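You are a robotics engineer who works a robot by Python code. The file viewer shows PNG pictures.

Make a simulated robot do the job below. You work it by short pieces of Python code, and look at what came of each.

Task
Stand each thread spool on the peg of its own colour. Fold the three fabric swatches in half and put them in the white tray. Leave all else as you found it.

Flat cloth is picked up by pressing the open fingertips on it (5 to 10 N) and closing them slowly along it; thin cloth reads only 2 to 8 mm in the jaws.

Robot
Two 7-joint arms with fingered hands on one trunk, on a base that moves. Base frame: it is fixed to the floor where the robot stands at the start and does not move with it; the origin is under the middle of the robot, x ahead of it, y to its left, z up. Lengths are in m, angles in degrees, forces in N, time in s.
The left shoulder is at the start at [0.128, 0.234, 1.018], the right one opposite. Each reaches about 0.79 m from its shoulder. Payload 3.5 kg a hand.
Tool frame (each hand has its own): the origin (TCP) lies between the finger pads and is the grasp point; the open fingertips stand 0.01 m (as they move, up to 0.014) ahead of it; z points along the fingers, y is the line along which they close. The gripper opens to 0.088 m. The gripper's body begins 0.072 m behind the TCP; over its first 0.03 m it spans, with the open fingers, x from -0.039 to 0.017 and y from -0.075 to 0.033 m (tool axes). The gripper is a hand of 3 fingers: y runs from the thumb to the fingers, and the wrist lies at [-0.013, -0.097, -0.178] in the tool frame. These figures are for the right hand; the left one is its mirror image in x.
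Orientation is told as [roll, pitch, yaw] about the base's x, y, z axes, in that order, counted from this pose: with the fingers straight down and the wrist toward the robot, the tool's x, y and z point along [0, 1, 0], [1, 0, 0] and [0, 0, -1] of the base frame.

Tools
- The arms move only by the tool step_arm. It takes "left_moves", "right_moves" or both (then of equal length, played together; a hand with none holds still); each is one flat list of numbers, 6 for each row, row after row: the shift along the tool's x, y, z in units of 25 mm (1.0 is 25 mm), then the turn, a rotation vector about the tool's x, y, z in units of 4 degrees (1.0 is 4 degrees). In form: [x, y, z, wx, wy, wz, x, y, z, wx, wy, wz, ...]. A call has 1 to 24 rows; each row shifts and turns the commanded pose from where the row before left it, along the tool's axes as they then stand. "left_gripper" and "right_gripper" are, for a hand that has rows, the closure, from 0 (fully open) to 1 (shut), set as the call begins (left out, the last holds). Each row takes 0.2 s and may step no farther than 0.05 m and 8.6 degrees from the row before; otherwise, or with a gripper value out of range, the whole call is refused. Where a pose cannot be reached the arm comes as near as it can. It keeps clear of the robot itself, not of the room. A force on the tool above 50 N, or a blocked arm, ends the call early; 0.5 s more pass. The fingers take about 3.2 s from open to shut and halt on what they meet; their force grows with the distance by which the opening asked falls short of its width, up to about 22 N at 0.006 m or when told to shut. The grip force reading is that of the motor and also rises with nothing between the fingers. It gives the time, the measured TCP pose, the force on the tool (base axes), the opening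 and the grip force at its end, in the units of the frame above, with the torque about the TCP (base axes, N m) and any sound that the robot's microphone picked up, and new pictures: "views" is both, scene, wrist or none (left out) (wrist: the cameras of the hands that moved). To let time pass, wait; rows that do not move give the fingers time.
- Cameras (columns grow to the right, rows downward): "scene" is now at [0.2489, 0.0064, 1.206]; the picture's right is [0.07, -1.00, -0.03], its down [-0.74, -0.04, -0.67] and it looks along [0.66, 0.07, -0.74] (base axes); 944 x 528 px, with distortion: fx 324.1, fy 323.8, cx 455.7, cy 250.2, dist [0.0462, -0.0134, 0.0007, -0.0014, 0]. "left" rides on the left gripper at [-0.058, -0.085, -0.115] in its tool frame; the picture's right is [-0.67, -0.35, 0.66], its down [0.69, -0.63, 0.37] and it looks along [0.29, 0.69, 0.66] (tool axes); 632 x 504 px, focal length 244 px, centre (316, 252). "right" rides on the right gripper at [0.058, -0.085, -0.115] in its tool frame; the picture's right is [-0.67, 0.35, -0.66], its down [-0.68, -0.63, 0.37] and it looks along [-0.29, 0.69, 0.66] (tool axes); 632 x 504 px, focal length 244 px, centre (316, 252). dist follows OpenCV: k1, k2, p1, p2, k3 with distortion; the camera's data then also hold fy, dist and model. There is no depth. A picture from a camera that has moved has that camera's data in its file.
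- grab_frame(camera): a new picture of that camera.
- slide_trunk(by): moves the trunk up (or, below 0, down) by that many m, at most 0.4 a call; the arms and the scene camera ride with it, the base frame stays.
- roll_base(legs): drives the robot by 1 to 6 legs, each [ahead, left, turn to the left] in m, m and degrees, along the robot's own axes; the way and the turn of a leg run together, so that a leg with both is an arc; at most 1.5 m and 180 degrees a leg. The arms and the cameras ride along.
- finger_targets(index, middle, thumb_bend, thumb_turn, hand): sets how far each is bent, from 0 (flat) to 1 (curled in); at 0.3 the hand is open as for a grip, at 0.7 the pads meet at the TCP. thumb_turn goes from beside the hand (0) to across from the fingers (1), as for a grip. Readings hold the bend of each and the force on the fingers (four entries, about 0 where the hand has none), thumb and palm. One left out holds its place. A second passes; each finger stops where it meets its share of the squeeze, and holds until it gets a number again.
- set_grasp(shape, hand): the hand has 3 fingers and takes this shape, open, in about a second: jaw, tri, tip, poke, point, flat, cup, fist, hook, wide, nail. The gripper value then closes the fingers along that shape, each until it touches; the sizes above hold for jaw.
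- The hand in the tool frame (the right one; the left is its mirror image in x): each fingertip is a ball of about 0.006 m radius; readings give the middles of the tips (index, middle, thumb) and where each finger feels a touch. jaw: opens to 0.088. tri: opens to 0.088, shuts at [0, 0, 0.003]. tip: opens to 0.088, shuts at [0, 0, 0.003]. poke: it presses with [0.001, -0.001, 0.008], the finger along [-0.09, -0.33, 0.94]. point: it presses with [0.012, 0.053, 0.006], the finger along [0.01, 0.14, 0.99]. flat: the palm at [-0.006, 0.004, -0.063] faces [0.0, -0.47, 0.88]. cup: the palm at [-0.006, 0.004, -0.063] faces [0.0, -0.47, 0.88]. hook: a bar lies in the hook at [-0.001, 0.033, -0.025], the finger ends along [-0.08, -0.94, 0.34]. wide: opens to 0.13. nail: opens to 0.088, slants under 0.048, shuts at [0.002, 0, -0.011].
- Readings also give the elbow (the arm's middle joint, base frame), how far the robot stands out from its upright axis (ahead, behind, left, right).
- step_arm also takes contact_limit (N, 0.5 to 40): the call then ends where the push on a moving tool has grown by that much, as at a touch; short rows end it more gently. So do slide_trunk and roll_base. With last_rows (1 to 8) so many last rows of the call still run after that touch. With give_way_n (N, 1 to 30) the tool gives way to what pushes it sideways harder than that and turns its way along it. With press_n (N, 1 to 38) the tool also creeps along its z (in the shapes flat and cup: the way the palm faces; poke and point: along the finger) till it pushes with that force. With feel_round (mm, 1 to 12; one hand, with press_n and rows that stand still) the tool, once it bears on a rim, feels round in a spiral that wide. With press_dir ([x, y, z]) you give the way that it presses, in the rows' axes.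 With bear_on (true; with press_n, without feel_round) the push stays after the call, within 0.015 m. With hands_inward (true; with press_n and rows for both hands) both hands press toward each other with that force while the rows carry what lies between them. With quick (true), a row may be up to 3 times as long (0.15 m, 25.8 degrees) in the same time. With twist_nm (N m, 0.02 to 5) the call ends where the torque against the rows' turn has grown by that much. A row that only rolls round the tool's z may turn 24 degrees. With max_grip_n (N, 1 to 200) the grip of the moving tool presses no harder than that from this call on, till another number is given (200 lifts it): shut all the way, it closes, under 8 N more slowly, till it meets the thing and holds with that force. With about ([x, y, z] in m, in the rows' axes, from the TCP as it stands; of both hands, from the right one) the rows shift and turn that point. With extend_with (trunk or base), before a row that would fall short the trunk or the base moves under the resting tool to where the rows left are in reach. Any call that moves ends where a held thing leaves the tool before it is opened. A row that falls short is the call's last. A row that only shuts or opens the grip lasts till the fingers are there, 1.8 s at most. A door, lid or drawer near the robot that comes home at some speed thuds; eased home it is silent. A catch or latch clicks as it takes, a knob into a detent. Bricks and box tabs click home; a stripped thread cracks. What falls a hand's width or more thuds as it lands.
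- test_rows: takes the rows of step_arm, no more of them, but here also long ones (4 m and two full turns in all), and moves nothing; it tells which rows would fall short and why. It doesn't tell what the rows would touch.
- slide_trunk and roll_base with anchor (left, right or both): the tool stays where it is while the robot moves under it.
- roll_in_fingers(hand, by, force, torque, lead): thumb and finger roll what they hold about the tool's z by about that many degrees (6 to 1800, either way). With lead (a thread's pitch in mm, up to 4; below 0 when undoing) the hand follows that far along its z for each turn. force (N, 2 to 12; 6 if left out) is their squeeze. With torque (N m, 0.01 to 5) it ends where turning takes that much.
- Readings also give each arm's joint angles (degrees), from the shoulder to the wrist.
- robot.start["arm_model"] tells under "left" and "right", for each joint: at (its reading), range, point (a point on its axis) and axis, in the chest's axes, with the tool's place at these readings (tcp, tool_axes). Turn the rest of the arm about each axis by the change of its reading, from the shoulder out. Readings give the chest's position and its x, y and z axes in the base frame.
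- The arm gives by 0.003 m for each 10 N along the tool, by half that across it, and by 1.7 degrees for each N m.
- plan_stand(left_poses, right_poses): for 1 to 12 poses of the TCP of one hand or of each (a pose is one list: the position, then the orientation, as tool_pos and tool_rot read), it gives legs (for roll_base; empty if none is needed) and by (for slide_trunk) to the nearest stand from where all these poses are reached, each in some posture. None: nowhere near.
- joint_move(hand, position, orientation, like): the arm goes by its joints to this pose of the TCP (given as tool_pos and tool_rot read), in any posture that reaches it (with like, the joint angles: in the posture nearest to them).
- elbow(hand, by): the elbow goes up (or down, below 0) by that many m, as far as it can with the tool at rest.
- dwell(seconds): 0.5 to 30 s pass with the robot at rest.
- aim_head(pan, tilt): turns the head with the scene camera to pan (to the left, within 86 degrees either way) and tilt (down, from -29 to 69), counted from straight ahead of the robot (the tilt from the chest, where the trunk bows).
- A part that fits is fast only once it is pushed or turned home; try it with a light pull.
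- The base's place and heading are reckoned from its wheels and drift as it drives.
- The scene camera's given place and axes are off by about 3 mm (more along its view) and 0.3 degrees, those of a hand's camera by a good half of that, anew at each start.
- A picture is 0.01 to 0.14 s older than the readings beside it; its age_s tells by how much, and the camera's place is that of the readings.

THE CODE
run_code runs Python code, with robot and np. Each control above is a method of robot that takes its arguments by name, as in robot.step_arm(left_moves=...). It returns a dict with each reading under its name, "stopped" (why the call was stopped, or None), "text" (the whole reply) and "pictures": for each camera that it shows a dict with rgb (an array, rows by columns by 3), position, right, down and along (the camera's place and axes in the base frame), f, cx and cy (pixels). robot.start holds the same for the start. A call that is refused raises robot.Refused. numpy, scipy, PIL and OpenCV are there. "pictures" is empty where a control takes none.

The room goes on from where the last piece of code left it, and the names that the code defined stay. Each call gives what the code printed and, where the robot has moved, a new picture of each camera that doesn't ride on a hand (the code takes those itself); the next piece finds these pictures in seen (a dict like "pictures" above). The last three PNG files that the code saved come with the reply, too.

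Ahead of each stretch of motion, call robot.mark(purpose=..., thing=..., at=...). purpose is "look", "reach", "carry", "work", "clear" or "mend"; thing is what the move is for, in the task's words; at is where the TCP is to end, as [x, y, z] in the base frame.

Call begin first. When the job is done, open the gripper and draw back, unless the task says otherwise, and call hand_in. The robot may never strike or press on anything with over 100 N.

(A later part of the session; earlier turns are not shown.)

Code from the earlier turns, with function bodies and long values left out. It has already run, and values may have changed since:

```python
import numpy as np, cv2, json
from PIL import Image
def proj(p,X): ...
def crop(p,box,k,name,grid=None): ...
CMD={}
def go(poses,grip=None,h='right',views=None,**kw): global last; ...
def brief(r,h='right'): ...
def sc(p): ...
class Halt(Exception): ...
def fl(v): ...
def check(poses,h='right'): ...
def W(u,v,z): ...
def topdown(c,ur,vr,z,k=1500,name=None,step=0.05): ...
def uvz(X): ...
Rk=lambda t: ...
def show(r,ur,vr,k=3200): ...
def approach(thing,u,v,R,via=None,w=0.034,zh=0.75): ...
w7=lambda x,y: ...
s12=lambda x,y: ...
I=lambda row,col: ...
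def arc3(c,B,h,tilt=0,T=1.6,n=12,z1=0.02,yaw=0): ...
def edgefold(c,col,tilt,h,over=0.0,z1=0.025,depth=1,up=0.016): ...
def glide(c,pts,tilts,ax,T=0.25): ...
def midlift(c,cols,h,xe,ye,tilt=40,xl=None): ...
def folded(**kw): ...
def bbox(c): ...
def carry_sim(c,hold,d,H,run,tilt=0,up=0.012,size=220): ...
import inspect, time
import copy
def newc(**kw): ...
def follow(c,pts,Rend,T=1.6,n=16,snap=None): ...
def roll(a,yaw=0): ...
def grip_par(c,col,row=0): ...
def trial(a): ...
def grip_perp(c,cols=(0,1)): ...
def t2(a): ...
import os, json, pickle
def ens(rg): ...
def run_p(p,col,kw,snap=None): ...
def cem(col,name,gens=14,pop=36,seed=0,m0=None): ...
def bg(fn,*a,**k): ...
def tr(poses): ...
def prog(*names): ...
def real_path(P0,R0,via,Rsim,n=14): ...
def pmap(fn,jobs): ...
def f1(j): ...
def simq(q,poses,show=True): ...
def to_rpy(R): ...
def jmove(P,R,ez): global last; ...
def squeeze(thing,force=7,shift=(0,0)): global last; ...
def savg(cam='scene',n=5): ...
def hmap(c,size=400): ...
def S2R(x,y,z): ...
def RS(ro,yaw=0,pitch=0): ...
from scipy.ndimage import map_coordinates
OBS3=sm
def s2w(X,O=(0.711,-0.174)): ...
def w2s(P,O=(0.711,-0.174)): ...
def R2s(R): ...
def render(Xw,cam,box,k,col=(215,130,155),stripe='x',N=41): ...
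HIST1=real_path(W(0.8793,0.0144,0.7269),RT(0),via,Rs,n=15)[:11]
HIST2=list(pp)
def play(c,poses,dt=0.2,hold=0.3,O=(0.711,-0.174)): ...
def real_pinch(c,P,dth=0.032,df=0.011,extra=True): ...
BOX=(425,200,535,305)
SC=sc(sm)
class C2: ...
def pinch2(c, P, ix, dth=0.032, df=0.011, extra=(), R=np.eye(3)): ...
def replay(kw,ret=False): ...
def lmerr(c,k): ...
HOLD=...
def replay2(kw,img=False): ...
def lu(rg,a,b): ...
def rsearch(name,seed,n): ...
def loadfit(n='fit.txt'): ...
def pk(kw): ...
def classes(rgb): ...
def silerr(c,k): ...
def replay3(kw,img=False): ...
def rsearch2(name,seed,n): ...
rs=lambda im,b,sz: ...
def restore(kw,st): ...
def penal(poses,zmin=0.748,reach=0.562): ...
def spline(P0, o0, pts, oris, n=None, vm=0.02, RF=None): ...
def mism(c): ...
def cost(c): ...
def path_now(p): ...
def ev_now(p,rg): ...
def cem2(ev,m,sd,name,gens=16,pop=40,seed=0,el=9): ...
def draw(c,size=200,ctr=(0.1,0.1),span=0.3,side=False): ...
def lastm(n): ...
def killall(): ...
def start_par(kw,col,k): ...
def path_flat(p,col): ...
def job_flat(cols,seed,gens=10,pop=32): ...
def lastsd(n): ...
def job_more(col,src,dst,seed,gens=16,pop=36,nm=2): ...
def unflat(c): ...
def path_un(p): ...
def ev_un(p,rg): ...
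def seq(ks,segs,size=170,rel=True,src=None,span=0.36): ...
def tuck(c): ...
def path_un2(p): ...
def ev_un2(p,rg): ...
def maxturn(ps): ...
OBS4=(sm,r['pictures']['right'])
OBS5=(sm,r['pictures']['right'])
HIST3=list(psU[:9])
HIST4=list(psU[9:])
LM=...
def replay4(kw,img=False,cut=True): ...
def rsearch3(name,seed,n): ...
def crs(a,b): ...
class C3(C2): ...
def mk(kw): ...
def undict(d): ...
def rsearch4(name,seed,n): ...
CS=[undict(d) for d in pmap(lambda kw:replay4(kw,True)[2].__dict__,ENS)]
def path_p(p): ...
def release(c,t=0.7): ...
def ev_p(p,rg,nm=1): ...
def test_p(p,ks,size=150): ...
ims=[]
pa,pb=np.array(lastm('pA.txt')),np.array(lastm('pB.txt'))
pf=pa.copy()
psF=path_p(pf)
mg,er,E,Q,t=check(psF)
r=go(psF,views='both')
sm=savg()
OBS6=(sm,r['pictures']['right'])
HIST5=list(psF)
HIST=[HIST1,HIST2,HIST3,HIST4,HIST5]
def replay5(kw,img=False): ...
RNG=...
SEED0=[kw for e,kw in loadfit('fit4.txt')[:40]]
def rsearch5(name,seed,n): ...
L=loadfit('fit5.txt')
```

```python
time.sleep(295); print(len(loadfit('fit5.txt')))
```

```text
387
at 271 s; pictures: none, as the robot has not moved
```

```python
time.sleep(270); L=loadfit('fit5.txt'); print(len(L))
for e,kw in L[:14]: print(np.round(e,1),pk(kw))
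res=pmap(lambda kw:replay5(kw,True)[:2],[kw for e,kw in L[:6]]); hh=res[0][1].shape[0]//5; ww=res[0][1].shape[1]
realcol=np.vstack([np.zeros((hh,ww,3),np.uint8)]+[rs(o['rgb'],BOX,(ww,hh)) for o in (OBS3,OBS4[0],OBS5[0],OBS6[0])])
Image.fromarray(np.hstack([r_[1] for r_ in res]+[realcol])).save('a.png')
```

```text
561
[4.7 4.4 2.4 1.1 2.3 3.8] {'bh': 0.0231, 'bl': 0.012, 'dgf': 0.599, 'ks': 199000.0, 'kd': 0.497, 'mu': 0.714, 'muc': 0.328, 'damp': 1.49, 'diag': 'F', 'hold': 1, 'seed': 15, 'dz': 0.00033, 'cub': 0.4, 'th': 0.0043}
[5.5 2.6 3.8 1.  2.5 4.4] {'bh': 0.0254, 'bl': 0.0127, 'dgf': 0.337, 'ks': 188000.0, 'kd': 0.621, 'mu': 0.889, 'muc': 0.376, 'damp': 3.56, 'diag': 'F', 'hold': 1, 'seed': 98, 'dz': 0.00613, 'cub': 0.4, 'th': 0.00436}
[4.5 4.3 1.8 1.8 3.6 3.9] {'bh': 0.0232, 'bl': 0.00973, 'dgf': 0.616, 'ks': 156000.0, 'kd': 0.618, 'mu': 1.11, 'muc': 0.884, 'damp': 2.74, 'diag': 'F', 'hold': 1, 'seed': 47, 'dz': 0.00523, 'cub': 0.4, 'th': 0.00592}
[4.5 4.8 2.  1.2 3.5 4. ] {'bh': 0.023, 'bl': 0.00912, 'dgf': 0.532, 'ks': 152000.0, 'kd': 0.585, 'mu': 0.977, 'muc': 0.762, 'damp': 2.15, 'diag': 'F', 'hold': 1, 'seed': 77, 'dz': 0.00236, 'cub': 0.4, 'th': 0.00374}
[4.7 4.9 2.  1.3 3.5 3.9] {'bh': 0.0231, 'bl': 0.00971, 'dgf': 0.56, 'ks': 157000.0, 'kd': 0.562, 'mu': 1.03, 'muc': 0.85, 'damp': 2.64, 'diag': 'F', 'hold': 1, 'seed': 73, 'dz': 0.00209, 'cub': 0.4, 'th': 0.00475}
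[7.3 3.8 2.2 1.1 2.9 3.6] {'bh': 0.0226, 'bl': 0.00894, 'dgf': 0.67, 'ks': 208000.0, 'kd': 0.665, 'mu': 0.992, 'muc': 0.743, 'damp': 1.9, 'diag': 'F', 'hold': 1, 'seed': 82, 'dz': 0.00413, 'cub': 0.4, 'th': 0.00317}
[7.1 3.3 2.1 1.5 3.7 3.6] {'bh': 0.0179, 'bl': 0.00416, 'dgf': 2.06, 'ks': 169000.0, 'kd': 1.0, 'mu': 1.55, 'muc': 0.738, 'damp': 5.54, 'diag': 'F', 'hold': 1, 'seed': 84, 'dz': 0.00394, 'cub': 0.0, 'th': 0.00437}
[5.4 2.8 5.1 1.5 2.6 3.9] {'bh': 0.0287, 'bl': 0.00853, 'dgf': 0.372, 'ks': 234000.0, 'kd': 0.484, 'mu': 1.24, 'muc': 0.217, 'damp': 1.93, 'diag': 'F', 'hold': 1, 'seed': 25, 'dz': 0.00573, 'cub': 0.4, 'th': 0.00265}
[5.4 4.1 4.3 0.9 2.3 4.7] {'bh': 0.0207, 'bl': 0.024, 'dgf': 0.605, 'ks': 217000.0, 'kd': 0.544, 'mu': 0.906, 'muc': 0.651, 'damp': 6.25, 'diag': 'F', 'hold': 1, 'seed': 70, 'dz': 0.00163, 'cub': 0.4, 'th': 0.0028}
[5.2 4.2 3.1 1.4 3.1 4.6] {'bh': 0.0233, 'bl': 0.0108, 'dgf': 0.575, 'ks': 151000.0, 'kd': 0.598, 'mu': 1.3, 'muc': 0.937, 'damp': 3.06, 'diag': 'F', 'hold': 1, 'seed': 25, 'dz': 0.0036, 'cub': 0.4, 'th': 0.00423}
[6.7 3.2 2.3 1.7 3.8 4.2] {'bh': 0.0193, 'bl': 0.0105, 'dgf': 2.03, 'ks': 215000.0, 'kd': 0.595, 'mu': 1.21, 'muc': 0.694, 'damp': 1.99, 'diag': 'F', 'hold': 1, 'seed': 74, 'dz': 0.00822, 'cub': 0.0, 'th': 0.00459}
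[5.5 3.  6.  1.  2.1 4.3] {'bh': 0.0217, 'bl': 0.0219, 'dgf': 0.602, 'ks': 195000.0, 'kd': 0.763, 'mu': 0.95, 'muc': 0.723, 'damp': 5.66, 'diag': 'F', 'hold': 1, 'seed': 16, 'dz': 0.00102, 'cub': 0.4, 'th': 0.00266}
[5.8 3.9 3.  1.1 3.3 4.8] {'bh': 0.0269, 'bl': 0.00694, 'dgf': 0.474, 'ks': 222000.0, 'kd': 0.35, 'mu': 1.21, 'muc': 0.609, 'damp': 1.16, 'diag': 'F', 'hold': 1, 'seed': 57, 'dz': 0.0, 'cub': 0.0, 'th': 0.00374}
[5.9 3.8 2.7 1.1 3.7 4.7] {'bh': 0.0191, 'bl': 0.00519, 'dgf': 2.16, 'ks': 159000.0, 'kd': 1.0, 'mu': 1.36, 'muc': 0.7, 'damp': 6.43, 'diag': 'F', 'hold': 1, 'seed': 47, 'dz': 0.00324, 'cub': 0.0, 'th': 0.00387}
at 271 s; pictures: a.png
```

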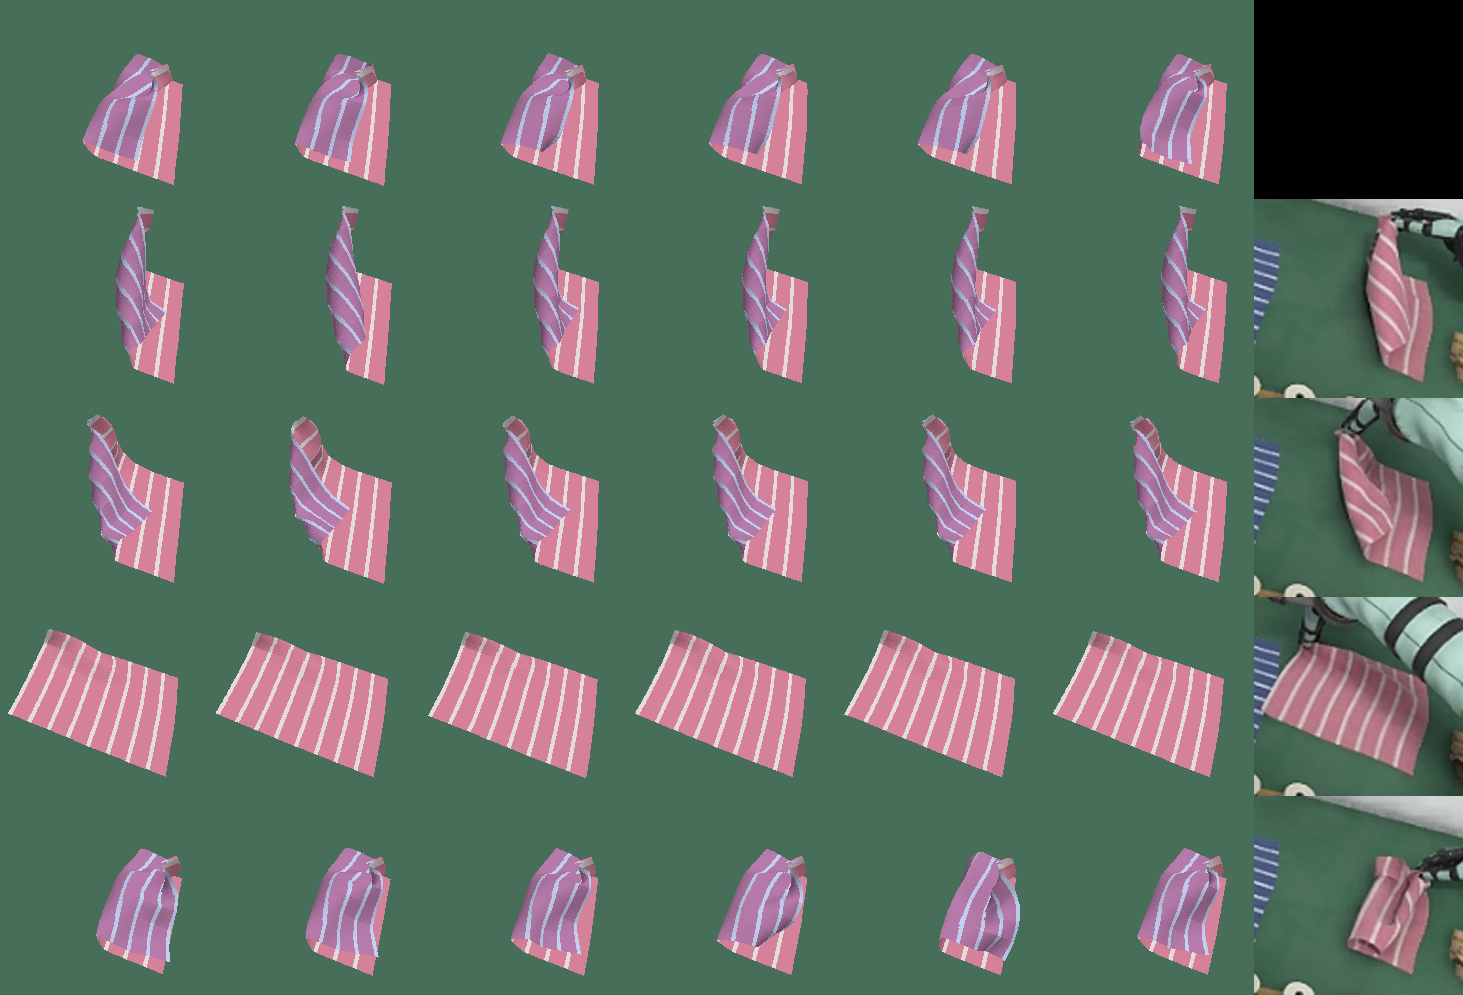

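```python
killall()
def g9(c,N=9):
    if c.n==N: return c.x
    G=c.x.reshape(c.n,c.n,3); g=np.linspace(0,c.n-1,N); gi,gj=np.meshgrid(g,g,indexing='ij')
    return np.stack([map_coordinates(G[...,a],[gi,gj],order=1) for a in range(3)],-1).reshape(-1,3)
def J_(c,row,col): return (c.n-1-row)*c.n+(c.n-1-col)
def lmerr(c,k):
    ix=[I(*a) for a in LM[k]]; return float(np.linalg.norm(proj(SC,s2w(g9(c)[ix]))-np.array(list(LM[k].values())),axis=1).mean())
def mism(c):
    X=g9(c).reshape(9,9,3); d=np.linalg.norm((X[:4]-X[:4:-1])[...,:2],axis=2)*1000
    return d.mean(),d.max(),d[0].mean(),c.x[:,2].max()*1000
HOLDRC={0:[(0,0),(0,1),(0,2)],1:[(0,0),(0,1),(0,2),(1,1)],2:[(0,1),(1,1)],3:[(0,0),(0,1)],4:[(0,0),(0,1),(1,1)],5:[(0,0),(0,1),(1,0)],6:[(0,1),(0,2)]}
LM[5].update({(1,8):(484,279),(0,8):(480,276)}); LM[2].update({(1,8):(498,262)}); LM[3].update({(0,8):(488,262)})
def replay5(kw,img=False):
    c=mk(kw); tk=2*c.h-0.006; df=0.011 if c.n<12 else 0.009
    pinch2(c,w2s(W(0.8793,0.0144,0.7299)),[J_(c,*a) for a in HOLDRC[0]],dth=tk-df,df=df); c.P=c.P+[0,0,kw['dz']]; c.keep([J_(c,*a) for a in HOLDRC[kw['hold']]]); e=[]; o=[]; se=[]
    for k,H in enumerate(HIST,1):
        play(c,H,hold=0.35); e.append(lmerr(c,k)*(0.6 if k==4 else 1)); se+=silerr(c,k)
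        if img: o.append(render(s2w(g9(c)),SC,BOX,1.9))
        elif e[-1]>(9 if k<4 else 5) and k<5: return e+[12.]*(5-k)+[6.]
    e=e+[12*sum(se)]
    return (e,np.vstack(o),c) if img else e
t0=time.time()
jobs=[dict(n=n,diag='F',bl=0.005,bh=bh,ks=2.5e5,mu=1.1,muc=0.8,hold=1,dz=0.003,damp=3.0) for bh in (0.014,0.018,0.022) for n in (11,13)]
res=pmap(lambda kw:replay5(kw,True)[:2],jobs)
for j,a in zip(jobs,res): print(j['n'],j['bh'],np.round(a[0],1))
Image.fromarray(np.hstack([r_[1] for r_ in res]+[realcol])).save('a.png'); print(time.time()-t0)
```

```text
11 0.014 [4.8 4.9 7.1 7.4 7.7 4.5]
13 0.014 [ 7.9  7.9  8.9 16.5 13.3  5.6]
11 0.018 [ 8.3  8.6 12.5 16.8 15.   6.8]
13 0.018 [ 9.6  7.9 10.1 16.4 10.1  5.5]
11 0.022 [ 9.3 10.2  7.4  2.3 10.4  6.3]
13 0.022 [11.8  8.1 19.   4.4 11.7 10.6]
31.8371000289917
at 271 s; pictures: a.png
```

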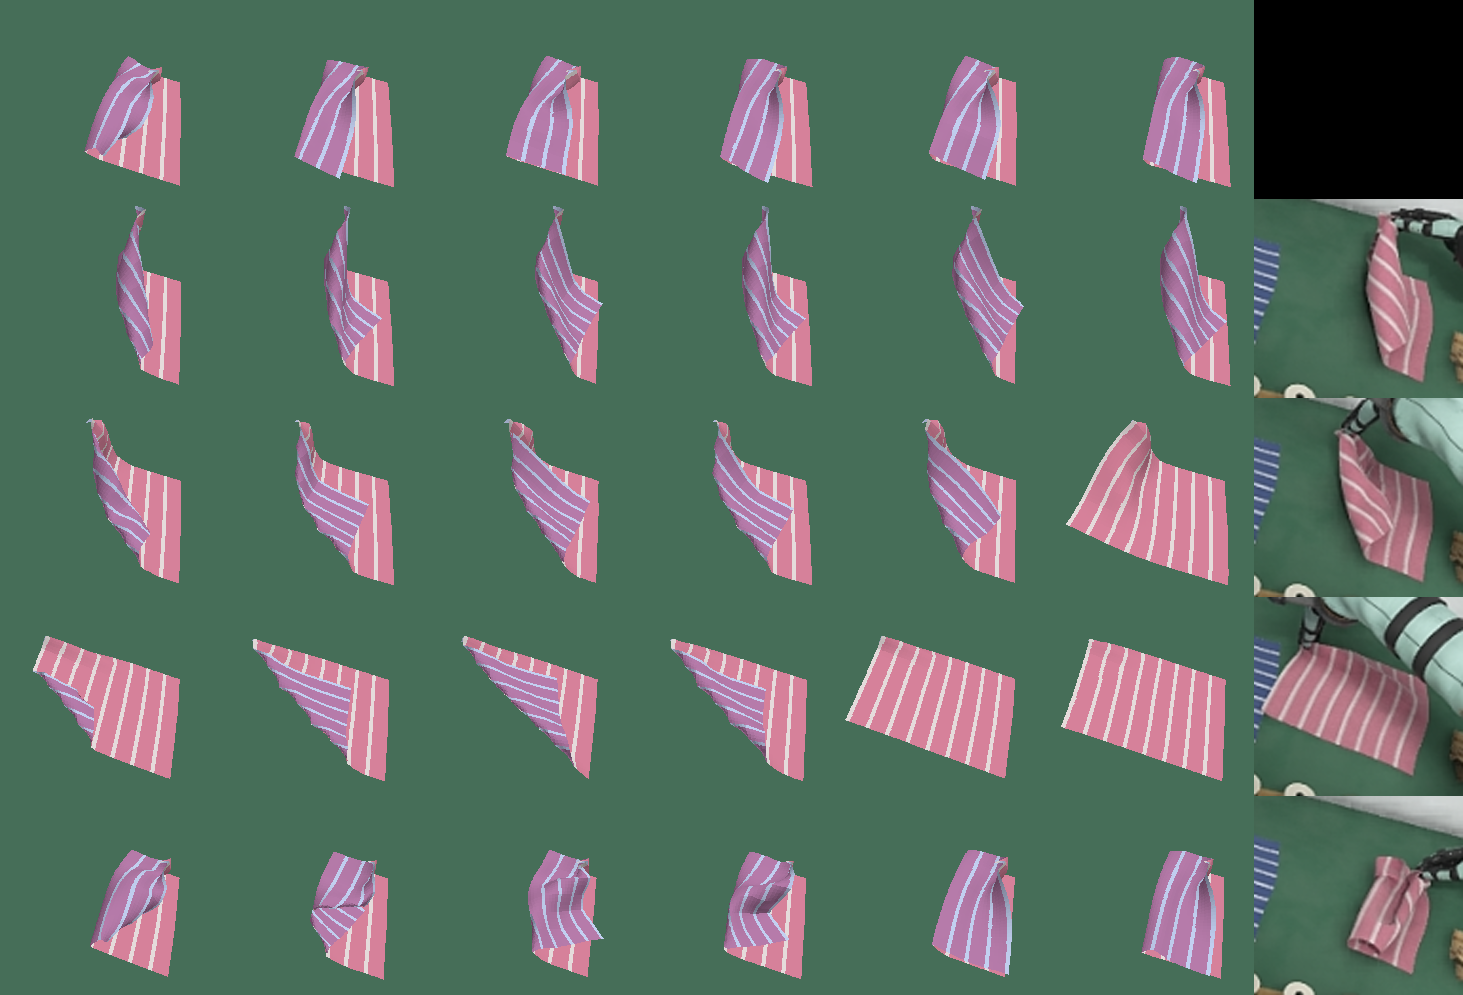

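```python
t0=time.time(); ims=[]
for bh,dgf,cub in ((0.023,0.55,0.4),(0.0195,1.5,0.0)):
    jobs=[dict(n=9,diag='F',bl=0.008,bh=bh,dgf=dgf,cub=cub,ks=1.7e5,kd=0.7,mu=1.1,muc=muc,hold=1,dz=0.004,damp=damp,th=0.004) for damp in (4,15,40) for muc in (1.0,5.0)]
    res=pmap(lambda kw:replay5(kw,True)[:2],jobs)
    for j,a in zip(jobs,res): print(bh,j['damp'],j['muc'],np.round(a[0],1))
    ims.append(np.hstack([r_[1] for r_ in res]+[realcol]))
Image.fromarray(ims[0]).save('a.png'); Image.fromarray(ims[1]).save('b.png'); print(time.time()-t0)
```

```text
0.023 4 1.0 [4.4 2.  6.8 5.8 7.2 4.8]
0.023 4 5.0 [3.8 2.5 9.6 1.1 4.  5.9]
0.023 15 1.0 [4.4 2.  6.1 9.5 7.2 4.6]
0.023 15 5.0 [4.5 3.9 6.5 7.9 7.  5.3]
0.023 40 1.0 [11.1 16.9 15.6  4.4  7.6 17.3]
0.023 40 5.0 [11.1 16.9 15.6  4.4  7.6 17.3]
0.0195 4 1.0 [ 2.9 18.2 14.1 11.9  8.1 14.6]
0.0195 4 5.0 [ 5.2  9.6 11.4  3.9  8.5  8.4]
0.0195 15 1.0 [ 5.5  5.   6.  16.  17.5  4.6]
0.0195 15 5.0 [ 4.5  8.6  9.4  2.4 17.8  7.4]
0.0195 40 1.0 [ 8.  17.  15.2  5.2  4.9 16.1]
0.0195 40 5.0 [ 8.  17.  15.2  5.2  5.  16.1]
31.912680864334106
at 271 s; pictures: a.png, b.png
```

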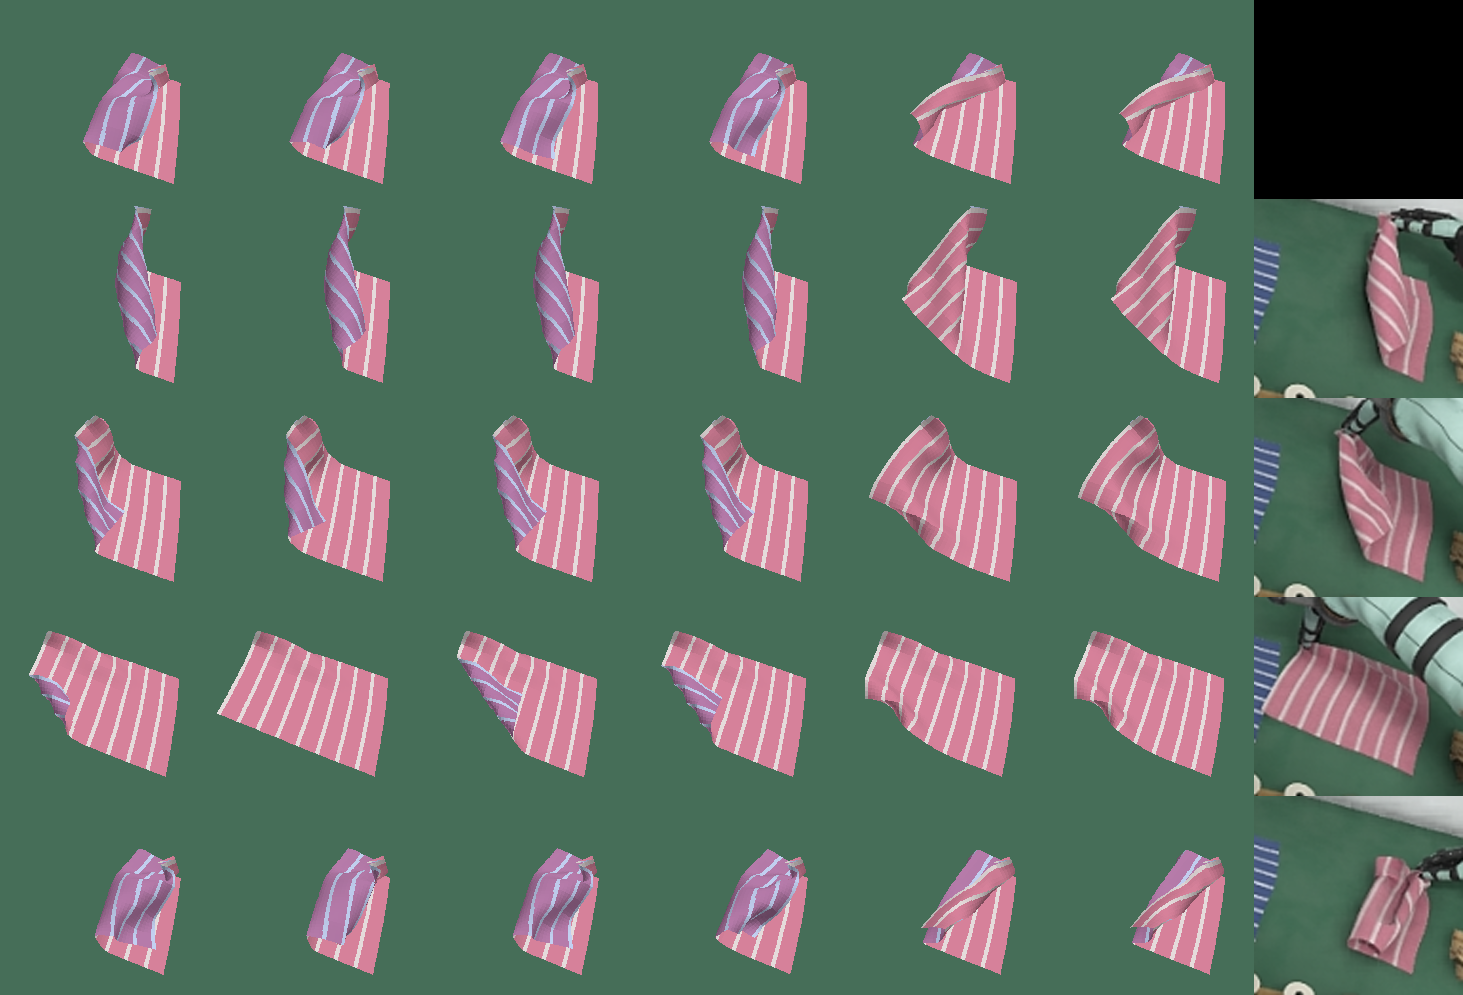

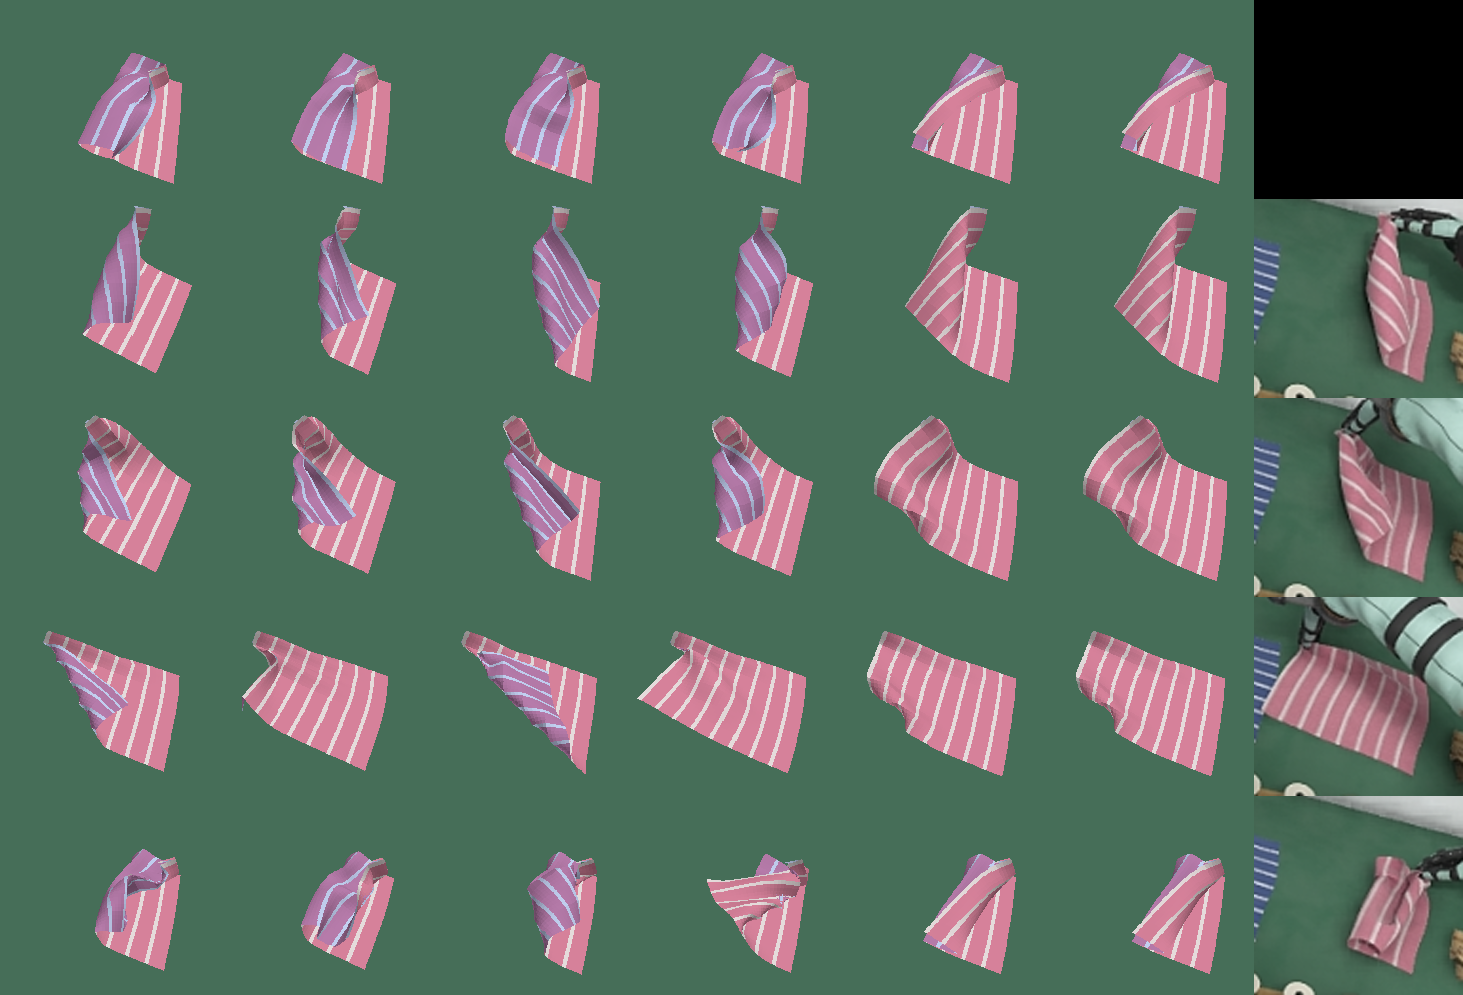

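```python
RNG=dict(bh=(0.014,0.032),bl=(0.004,0.024),dgf=(0.15,1.5),ks=(6e4,2.8e5),kd=(0.1,1),mu=(0.6,2.5),muc=(1,10),damp=(1,12),th=(0.002,0.006))
K0=dict(n=9,diag='F',bl=0.008,bh=0.0235,dgf=0.5,cub=0.4,ks=1.7e5,kd=0.65,mu=1.1,muc=4.0,hold=1,dz=0.004,damp=3.5,th=0.004)
def rsearch6(name,seed,n):
    rg=np.random.default_rng(seed)
    for i in range(n):
        L=loadfit(name) if os.path.exists(name) else []; ex=len(L)>120 and rg.random()<0.85
        kw=dict(L[int(rg.integers(12))][1] if ex else K0); kw['seed']=int(rg.integers(99)); s_=1 if ex else 2
        for k,(lo,hi) in RNG.items(): kw[k]=float(np.clip(kw[k]*np.exp(s_*rg.normal(0,0.05 if k=='bh' else 0.15)),lo,hi))
        kw['dz']=float(np.clip(kw['dz']+rg.normal(0,0.002),0,0.014)); kw['cub']=float(np.clip(kw['cub']+s_*rg.normal(0,0.08),0,0.7))
        if rg.random()<(0.1 if ex else 0.3): kw['hold']=int(rg.choice([0,0,2,4,6,1]))
        try: e=replay5(kw)
        except Exception: continue
        with open(name,'a') as f: f.write(json.dumps([e,kw])+'\n')
pids=[bg(rsearch6,'fit6.txt',s_,400) for s_ in (11,12)]
time.sleep(290); L=loadfit('fit6.txt'); print(len(L))
for e,kw in L[:4]: print(np.round(e,1),pk(kw))
```

```text
184
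[4.5 2.5 3.7 1.3 5.1 3.4] {'n': 9, 'diag': 'F', 'bl': 0.00921, 'bh': 0.0236, 'dgf': 0.469, 'cub': 0.454, 'ks': 242000.0, 'kd': 0.68, 'mu': 1.2, 'muc': 4.7, 'hold': 1, 'dz': 0.00706, 'damp': 2.55, 'th': 0.00323, 'seed': 68}
[3.9 2.  7.8 1.3 3.8 4.7] {'n': 9, 'diag': 'F', 'bl': 0.00643, 'bh': 0.0228, 'dgf': 0.629, 'cub': 0.431, 'ks': 105000.0, 'kd': 0.832, 'mu': 0.912, 'muc': 3.4, 'hold': 1, 'dz': 0.0035, 'damp': 2.33, 'th': 0.00383, 'seed': 25}
[4.9 2.9 6.3 1.  4.6 4.3] {'n': 9, 'diag': 'F', 'bl': 0.00686, 'bh': 0.0204, 'dgf': 1.04, 'cub': 0.504, 'ks': 253000.0, 'kd': 0.913, 'mu': 1.41, 'muc': 3.94, 'hold': 1, 'dz': 0.00852, 'damp': 2.85, 'th': 0.00409, 'seed': 90}
[4.  3.  6.9 1.3 3.8 5.3] {'n': 9, 'diag': 'F', 'bl': 0.0141, 'bh': 0.0216, 'dgf': 0.578, 'cub': 0.419, 'ks': 107000.0, 'kd': 0.701, 'mu': 0.85, 'muc': 3.18, 'hold': 1, 'dz': 0.00278, 'damp': 2.38, 'th': 0.00525, 'seed': 46}
at 271 s; pictures: none, as the robot has not moved
```

```python
time.sleep(295); print(len(loadfit('fit6.txt')))
```

```text
367
at 271 s; pictures: none, as the robot has not moved
```

```python
time.sleep(180); killall(); L=loadfit('fit6.txt'); print(len(L))
for e,kw in L[:16]: print(np.round(e,1),pk(kw))
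ENS=[kw for e,kw in L[:16]]
def f_(kw):
    e,im,c=replay5(kw,True); d=copy.deepcopy(c.__dict__); a=draw(c,170); c.settle(0.9); return im,d,np.vstack([a,draw(c,170)]),mism(c)
res=pmap(f_,ENS); CS=[undict(x[1]) for x in res]; print(np.round([x[3] for x in res]).T)
Image.fromarray(np.hstack([r_[0] for r_ in res[:6]]+[realcol])).save('a.png'); Image.fromarray(np.vstack([np.hstack([x[2] for x in res[:8]]),np.hstack([x[2] for x in res[8:]])])).save('b.png')
```

```text
485
[4.5 2.5 3.7 1.3 5.1 3.4] {'n': 9, 'diag': 'F', 'bl': 0.00921, 'bh': 0.0236, 'dgf': 0.469, 'cub': 0.454, 'ks': 242000.0, 'kd': 0.68, 'mu': 1.2, 'muc': 4.7, 'hold': 1, 'dz': 0.00706, 'damp': 2.55, 'th': 0.00323, 'seed': 68}
[4.7 2.2 2.8 1.2 6.1 3.7] {'n': 9, 'diag': 'F', 'bl': 0.00469, 'bh': 0.0224, 'dgf': 0.592, 'cub': 0.591, 'ks': 280000.0, 'kd': 0.554, 'mu': 1.2, 'muc': 3.97, 'hold': 1, 'dz': 0.00694, 'damp': 1.73, 'th': 0.00441, 'seed': 80}
[4.5 2.4 4.3 1.5 4.8 3.6] {'n': 9, 'diag': 'F', 'bl': 0.00568, 'bh': 0.0214, 'dgf': 0.534, 'cub': 0.56, 'ks': 280000.0, 'kd': 0.555, 'mu': 1.42, 'muc': 3.34, 'hold': 1, 'dz': 0.00812, 'damp': 1.76, 'th': 0.00531, 'seed': 64}
[3.9 1.9 6.8 1.3 3.9 4.9] {'n': 9, 'diag': 'F', 'bl': 0.00528, 'bh': 0.023, 'dgf': 0.69, 'cub': 0.385, 'ks': 108000.0, 'kd': 1.0, 'mu': 0.929, 'muc': 3.42, 'hold': 1, 'dz': 0.00338, 'damp': 2.17, 'th': 0.00436, 'seed': 90}
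[4.1 2.1 6.3 1.6 4.1 4.7] {'n': 9, 'diag': 'F', 'bl': 0.00885, 'bh': 0.0234, 'dgf': 0.763, 'cub': 0.7, 'ks': 124000.0, 'kd': 1.0, 'mu': 1.19, 'muc': 2.7, 'hold': 1, 'dz': 0.00344, 'damp': 8.09, 'th': 0.00234, 'seed': 90}
[4.7 3.2 4.  2.1 4.7 4.2] {'n': 9, 'diag': 'F', 'bl': 0.00807, 'bh': 0.02, 'dgf': 1.12, 'cub': 0.515, 'ks': 280000.0, 'kd': 0.925, 'mu': 1.54, 'muc': 3.87, 'hold': 1, 'dz': 0.00786, 'damp': 3.11, 'th': 0.0039, 'seed': 90}
[4.3 3.  6.1 1.5 4.1 4.4] {'n': 9, 'diag': 'F', 'bl': 0.00857, 'bh': 0.023, 'dgf': 0.743, 'cub': 0.64, 'ks': 107000.0, 'kd': 0.93, 'mu': 1.22, 'muc': 2.72, 'hold': 1, 'dz': 0.00225, 'damp': 8.06, 'th': 0.002, 'seed': 13}
[3.9 2.4 6.6 1.6 4.1 4.9] {'n': 9, 'diag': 'F', 'bl': 0.00839, 'bh': 0.0233, 'dgf': 0.716, 'cub': 0.694, 'ks': 104000.0, 'kd': 1.0, 'mu': 1.04, 'muc': 2.01, 'hold': 1, 'dz': 0.00629, 'damp': 7.12, 'th': 0.00274, 'seed': 94}
[3.9 2.  7.8 1.3 3.8 4.7] {'n': 9, 'diag': 'F', 'bl': 0.00643, 'bh': 0.0228, 'dgf': 0.629, 'cub': 0.431, 'ks': 105000.0, 'kd': 0.832, 'mu': 0.912, 'muc': 3.4, 'hold': 1, 'dz': 0.0035, 'damp': 2.33, 'th': 0.00383, 'seed': 25}
[3.7 2.4 7.4 1.3 3.9 4.9] {'n': 9, 'diag': 'F', 'bl': 0.0085, 'bh': 0.0224, 'dgf': 0.545, 'cub': 0.559, 'ks': 103000.0, 'kd': 0.74, 'mu': 0.893, 'muc': 3.37, 'hold': 1, 'dz': 0.00343, 'damp': 2.75, 'th': 0.00309, 'seed': 19}
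[3.8 2.  6.9 1.1 5.  4.9] {'n': 9, 'diag': 'F', 'bl': 0.00558, 'bh': 0.0218, 'dgf': 0.753, 'cub': 0.62, 'ks': 141000.0, 'kd': 1.0, 'mu': 0.97, 'muc': 2.63, 'hold': 1, 'dz': 0.00463, 'damp': 6.63, 'th': 0.00284, 'seed': 33}
[4.2 3.9 5.1 1.2 4.5 4.8] {'n': 9, 'diag': 'F', 'bl': 0.0163, 'bh': 0.0213, 'dgf': 0.574, 'cub': 0.691, 'ks': 101000.0, 'kd': 0.816, 'mu': 1.04, 'muc': 2.82, 'hold': 1, 'dz': 0.00723, 'damp': 2.05, 'th': 0.00283, 'seed': 0}
[4.2 2.2 7.2 1.5 4.  4.9] {'n': 9, 'diag': 'F', 'bl': 0.00941, 'bh': 0.0235, 'dgf': 0.585, 'cub': 0.68, 'ks': 106000.0, 'kd': 1.0, 'mu': 0.926, 'muc': 1.95, 'hold': 1, 'dz': 0.00551, 'damp': 8.32, 'th': 0.00286, 'seed': 47}
[4.9 2.9 6.3 1.  4.6 4.3] {'n': 9, 'diag': 'F', 'bl': 0.00686, 'bh': 0.0204, 'dgf': 1.04, 'cub': 0.504, 'ks': 253000.0, 'kd': 0.913, 'mu': 1.41, 'muc': 3.94, 'hold': 1, 'dz': 0.00852, 'damp': 2.85, 'th': 0.00409, 'seed': 90}
[3.8 2.2 7.3 1.5 4.3 5. ] {'n': 9, 'diag': 'F', 'bl': 0.0136, 'bh': 0.0213, 'dgf': 0.598, 'cub': 0.558, 'ks': 102000.0, 'kd': 0.747, 'mu': 0.86, 'muc': 2.82, 'hold': 1, 'dz': 0.00541, 'damp': 1.95, 'th': 0.00274, 'seed': 55}
[3.8 2.  6.8 1.3 5.6 4.8] {'n': 9, 'diag': 'F', 'bl': 0.0066, 'bh': 0.022, 'dgf': 0.803, 'cub': 0.673, 'ks': 140000.0, 'kd': 1.0, 'mu': 1.1, 'muc': 2.42, 'hold': 1, 'dz': 0.00523, 'damp': 6.8, 'th': 0.00299, 'seed': 33}
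[[15. 28. 40. 22. 12.  6. 16.  9. 24. 17. 10. 17.  8. 11.  7. 10.]
 [72. 97. 98. 27. 21. 63. 75. 18. 34. 90. 60. 91. 16. 65. 11. 52.]
 [34. 43. 49. 21. 13. 15. 32. 11. 23. 37. 19. 36.  8. 20.  6. 19.]
 [36. 37. 42. 25. 25. 25. 29. 25. 25. 29. 24. 29. 25. 24. 22. 24.]]
at 271 s; pictures: a.png, b.png
```

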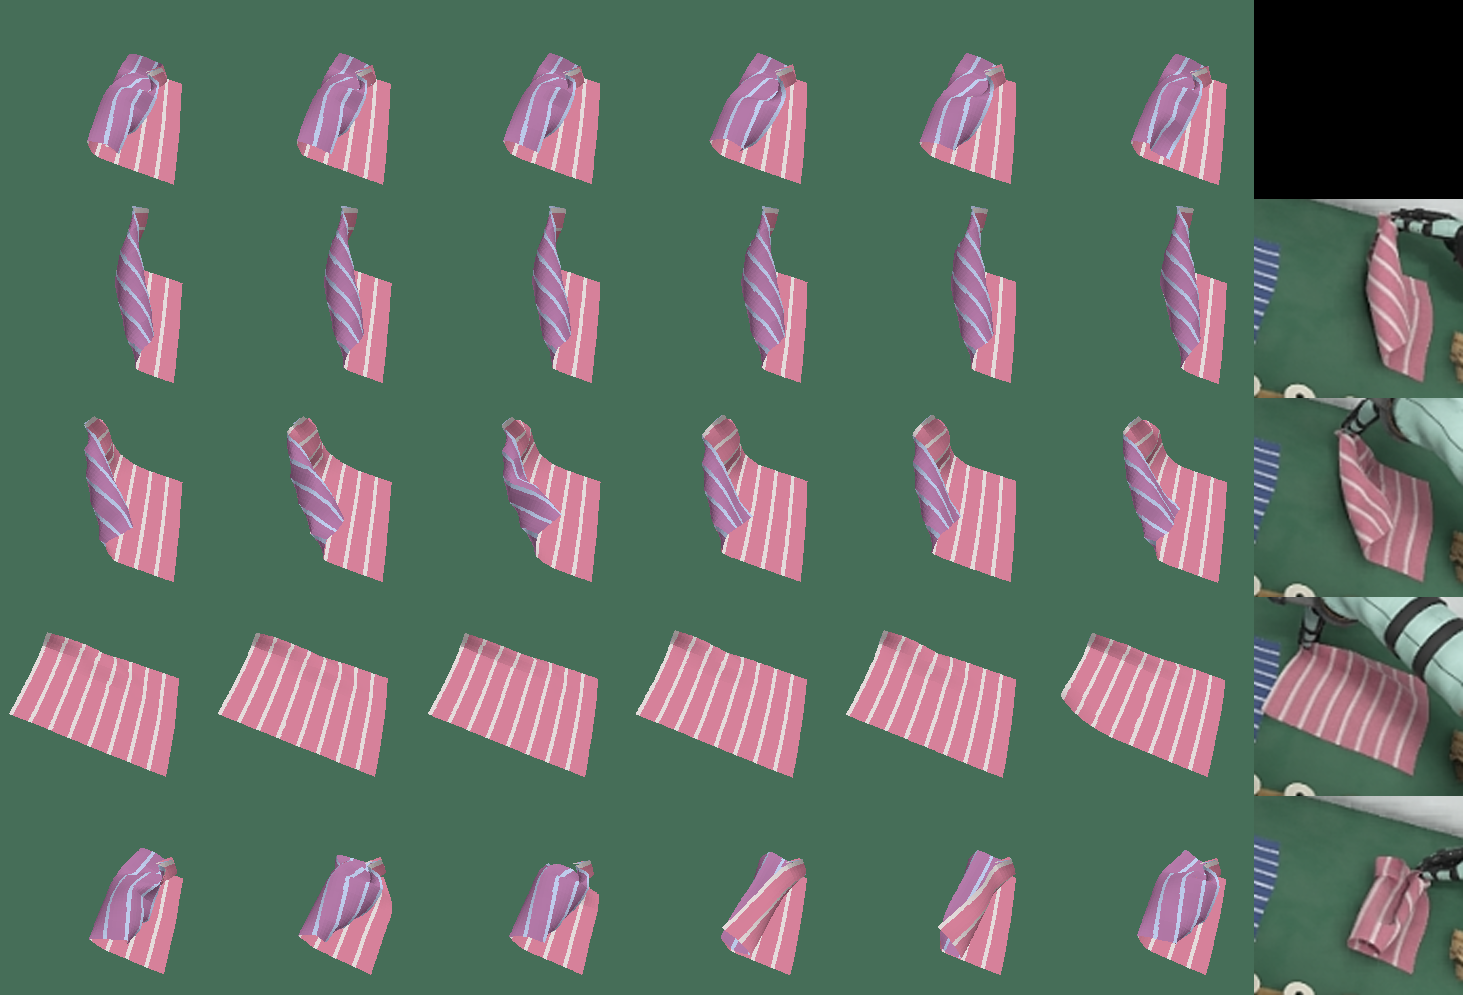

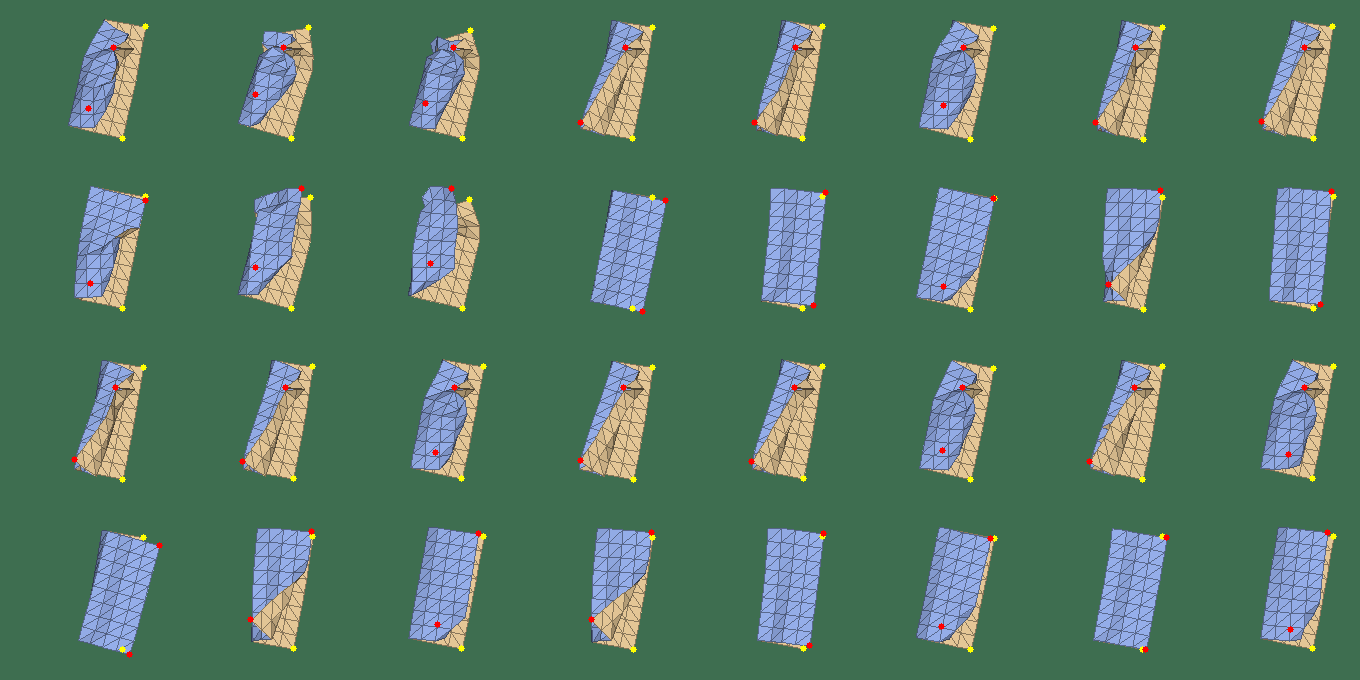

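```python
def mkfold(kw):
    c=mk(kw); X=c.x.reshape(9,9,3)
    for i in range(5,9): X[i,:,0]=2*X[4,:,0]-X[i,:,0]; X[i,:,2]=c.th+0.001
    X[4,:,2]=0.003; X[4,:,0]-=0.0005; c.x=X.reshape(-1,3); c.hinge(); 
    c.th0=np.where(abs(c.th0)>2.5,np.sign(np.median(c.th0[abs(c.th0)>2.5]))*abs(c.th0),c.th0); d=c.damp; c.damp=25; c.settle(0.5); c.damp=d; return c
def pinchN(c,triples,gap=0.007,bias=0.5,keep=None):
    ix=[i for t in triples for i in t]; X=c.x[ix].reshape(-1,3,3); c.P=np.r_[X[:,[0,2]].mean((0,1))[:2],0.0104]; c.R=np.eye(3); c.keep(ix); l0=c.loc.copy().reshape(-1,3,3)
    o=np.argsort(l0[:,1,2]); 
    for t in np.linspace(0,1,11)[1:]**1.5:
        Lc=[]
        for k,tr_ in enumerate(l0):
            lay=list(o).index(k) if len(l0)==2 else 0; e=tr_[0]-tr_[2]; e[2]=0; d=np.linalg.norm(e); e/=d; tk=(d-gap*(0.5+lay))*t
            a=tr_[0]-e*tk*(1-bias); b=tr_[2]+e*tk*bias; s_=min(1,4*t); a[2]=a[2]*(1-s_)+s_*(-0.0104+lay*c.th); b[2]=b[2]*(1-s_)+s_*(-0.0104+lay*c.th)
            h=np.sqrt(max(c.h**2-(np.linalg.norm(a-b)/2)**2,0)); Lc+=[a,(a+b)/2+[0,0,h],b]
        c.move(c.P,t=0.07,loc=np.array(Lc))
    c.move(c.P,t=0.1)
def sideview(c,size=150,ax=1):
    d=copy.copy(c); X=c.x.copy(); m=X.mean(0); d.x=np.stack([X[:,ax]-m[ax]+0.1,X[:,2]-0.02,X[:,1-ax]],1); return draw(d,size)
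def line(c,pts,rots=None,v=0.12):
    for i,P in enumerate(pts): c.move(P,None if rots is None else rots[i],max(0.1,np.linalg.norm(np.array(P)-c.P)/v))
GR={'edge_par':[[I(8,3),I(8,4),I(8,5)],[I(0,3),I(0,4),I(0,5)]],
    'edge_perp':[[I(8,4),I(7,4),I(6,4)],[I(0,4),I(1,4),I(2,4)]],
    'mid_perp':[[I(7,4),I(6,4),I(5,4)],[I(1,4),I(2,4),I(3,4)]],
    'mid_par':[[I(6,3),I(6,4),I(6,5)],[I(2,3),I(2,4),I(2,5)]],
    'fold':[[I(5,4),I(4,4),I(3,4)]],
    'end_len':[[I(6,0),I(6,1),I(6,2)],[I(2,0),I(2,1),I(2,2)]],
    'end_wid':[[I(7,0),I(6,0),I(5,0)],[I(1,0),I(2,0),I(3,0)]]}
def carry_test(j):
    c,g=j; c=copy.deepcopy(c); o=[draw(c,150,ctr=(0.05,0.1))]
    if g=='fold':
        c.P=c.x[I(4,4)].copy(); c.R=np.eye(3); c.keep([I(4,4)])
    else: pinchN(c,GR[g])
    A=c.P.copy(); ctr=c.x.mean(0); d=(A-ctr)*[1,1,0]; r_=np.linalg.norm(d); d=d/r_ if r_>0.015 else 0*d; H=0.10+r_*(1.6 if r_>0.06 else 0.8)
    line(c,[A-d*r_*0.3+[0,0,H*0.5],A-d*r_*0.8+[0,0,H]]); c.move(c.P,t=0.7); o+=[sideview(c),sideview(c,ax=0)]; low=c.x[:,2].min()
    B=c.P-d*r_*0.6-[0,0,low-0.005]; line(c,[B,B+d*r_*0.8-[0,0,B[2]*0.4],np.r_[(B+d*r_*1.6)[:2],0.022]]); c.settle(0.7); o.append(draw(c,150,ctr=c.x.mean(0)))
    return np.vstack(o),mism(c)
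FO=[undict(d) for d in pmap(lambda kw:mkfold(kw).__dict__,ENS)]; print(np.round([mism(c) for c in FO]).T)
ims=[]
for k in (0,10):
    res=pmap(carry_test,[(FO[k],g) for g in GR]); print([(g,np.round(x[1][:2]).tolist()) for g,x in zip(GR,res)]); ims.append(np.hstack([x[0] for x in res]))
Image.fromarray(np.vstack(ims)).save('a.png')
```

```text
[[ 3.  2.  2.  2.  3.  1.  3.  3.  2.  2.  2.  2.  3.  1.  2.  3.]
 [ 6.  5.  6.  6. 12.  2. 10.  9.  6.  6.  6.  6. 10.  2.  5.  9.]
 [ 3.  2.  2.  1.  2.  1.  2.  2.  1.  2.  2.  1.  2.  1.  1.  2.]
 [19. 18. 19. 19. 24. 10. 23. 24. 19. 19. 19. 20. 24. 12. 18. 22.]]
[('edge_par', [27.0, 78.0]), ('edge_perp', [26.0, 44.0]), ('mid_perp', [24.0, 45.0]), ('mid_par', [28.0, 95.0]), ('fold', [50.0, 140.0]), ('end_len', [22.0, 52.0]), ('end_wid', [13.0, 32.0])]
[('edge_par', [20.0, 52.0]), ('edge_perp', [19.0, 51.0]), ('mid_perp', [22.0, 42.0]), ('mid_par', [25.0, 112.0]), ('fold', [36.0, 67.0]), ('end_len', [18.0, 37.0]), ('end_wid', [13.0, 27.0])]
at 271 s; pictures: a.png
```

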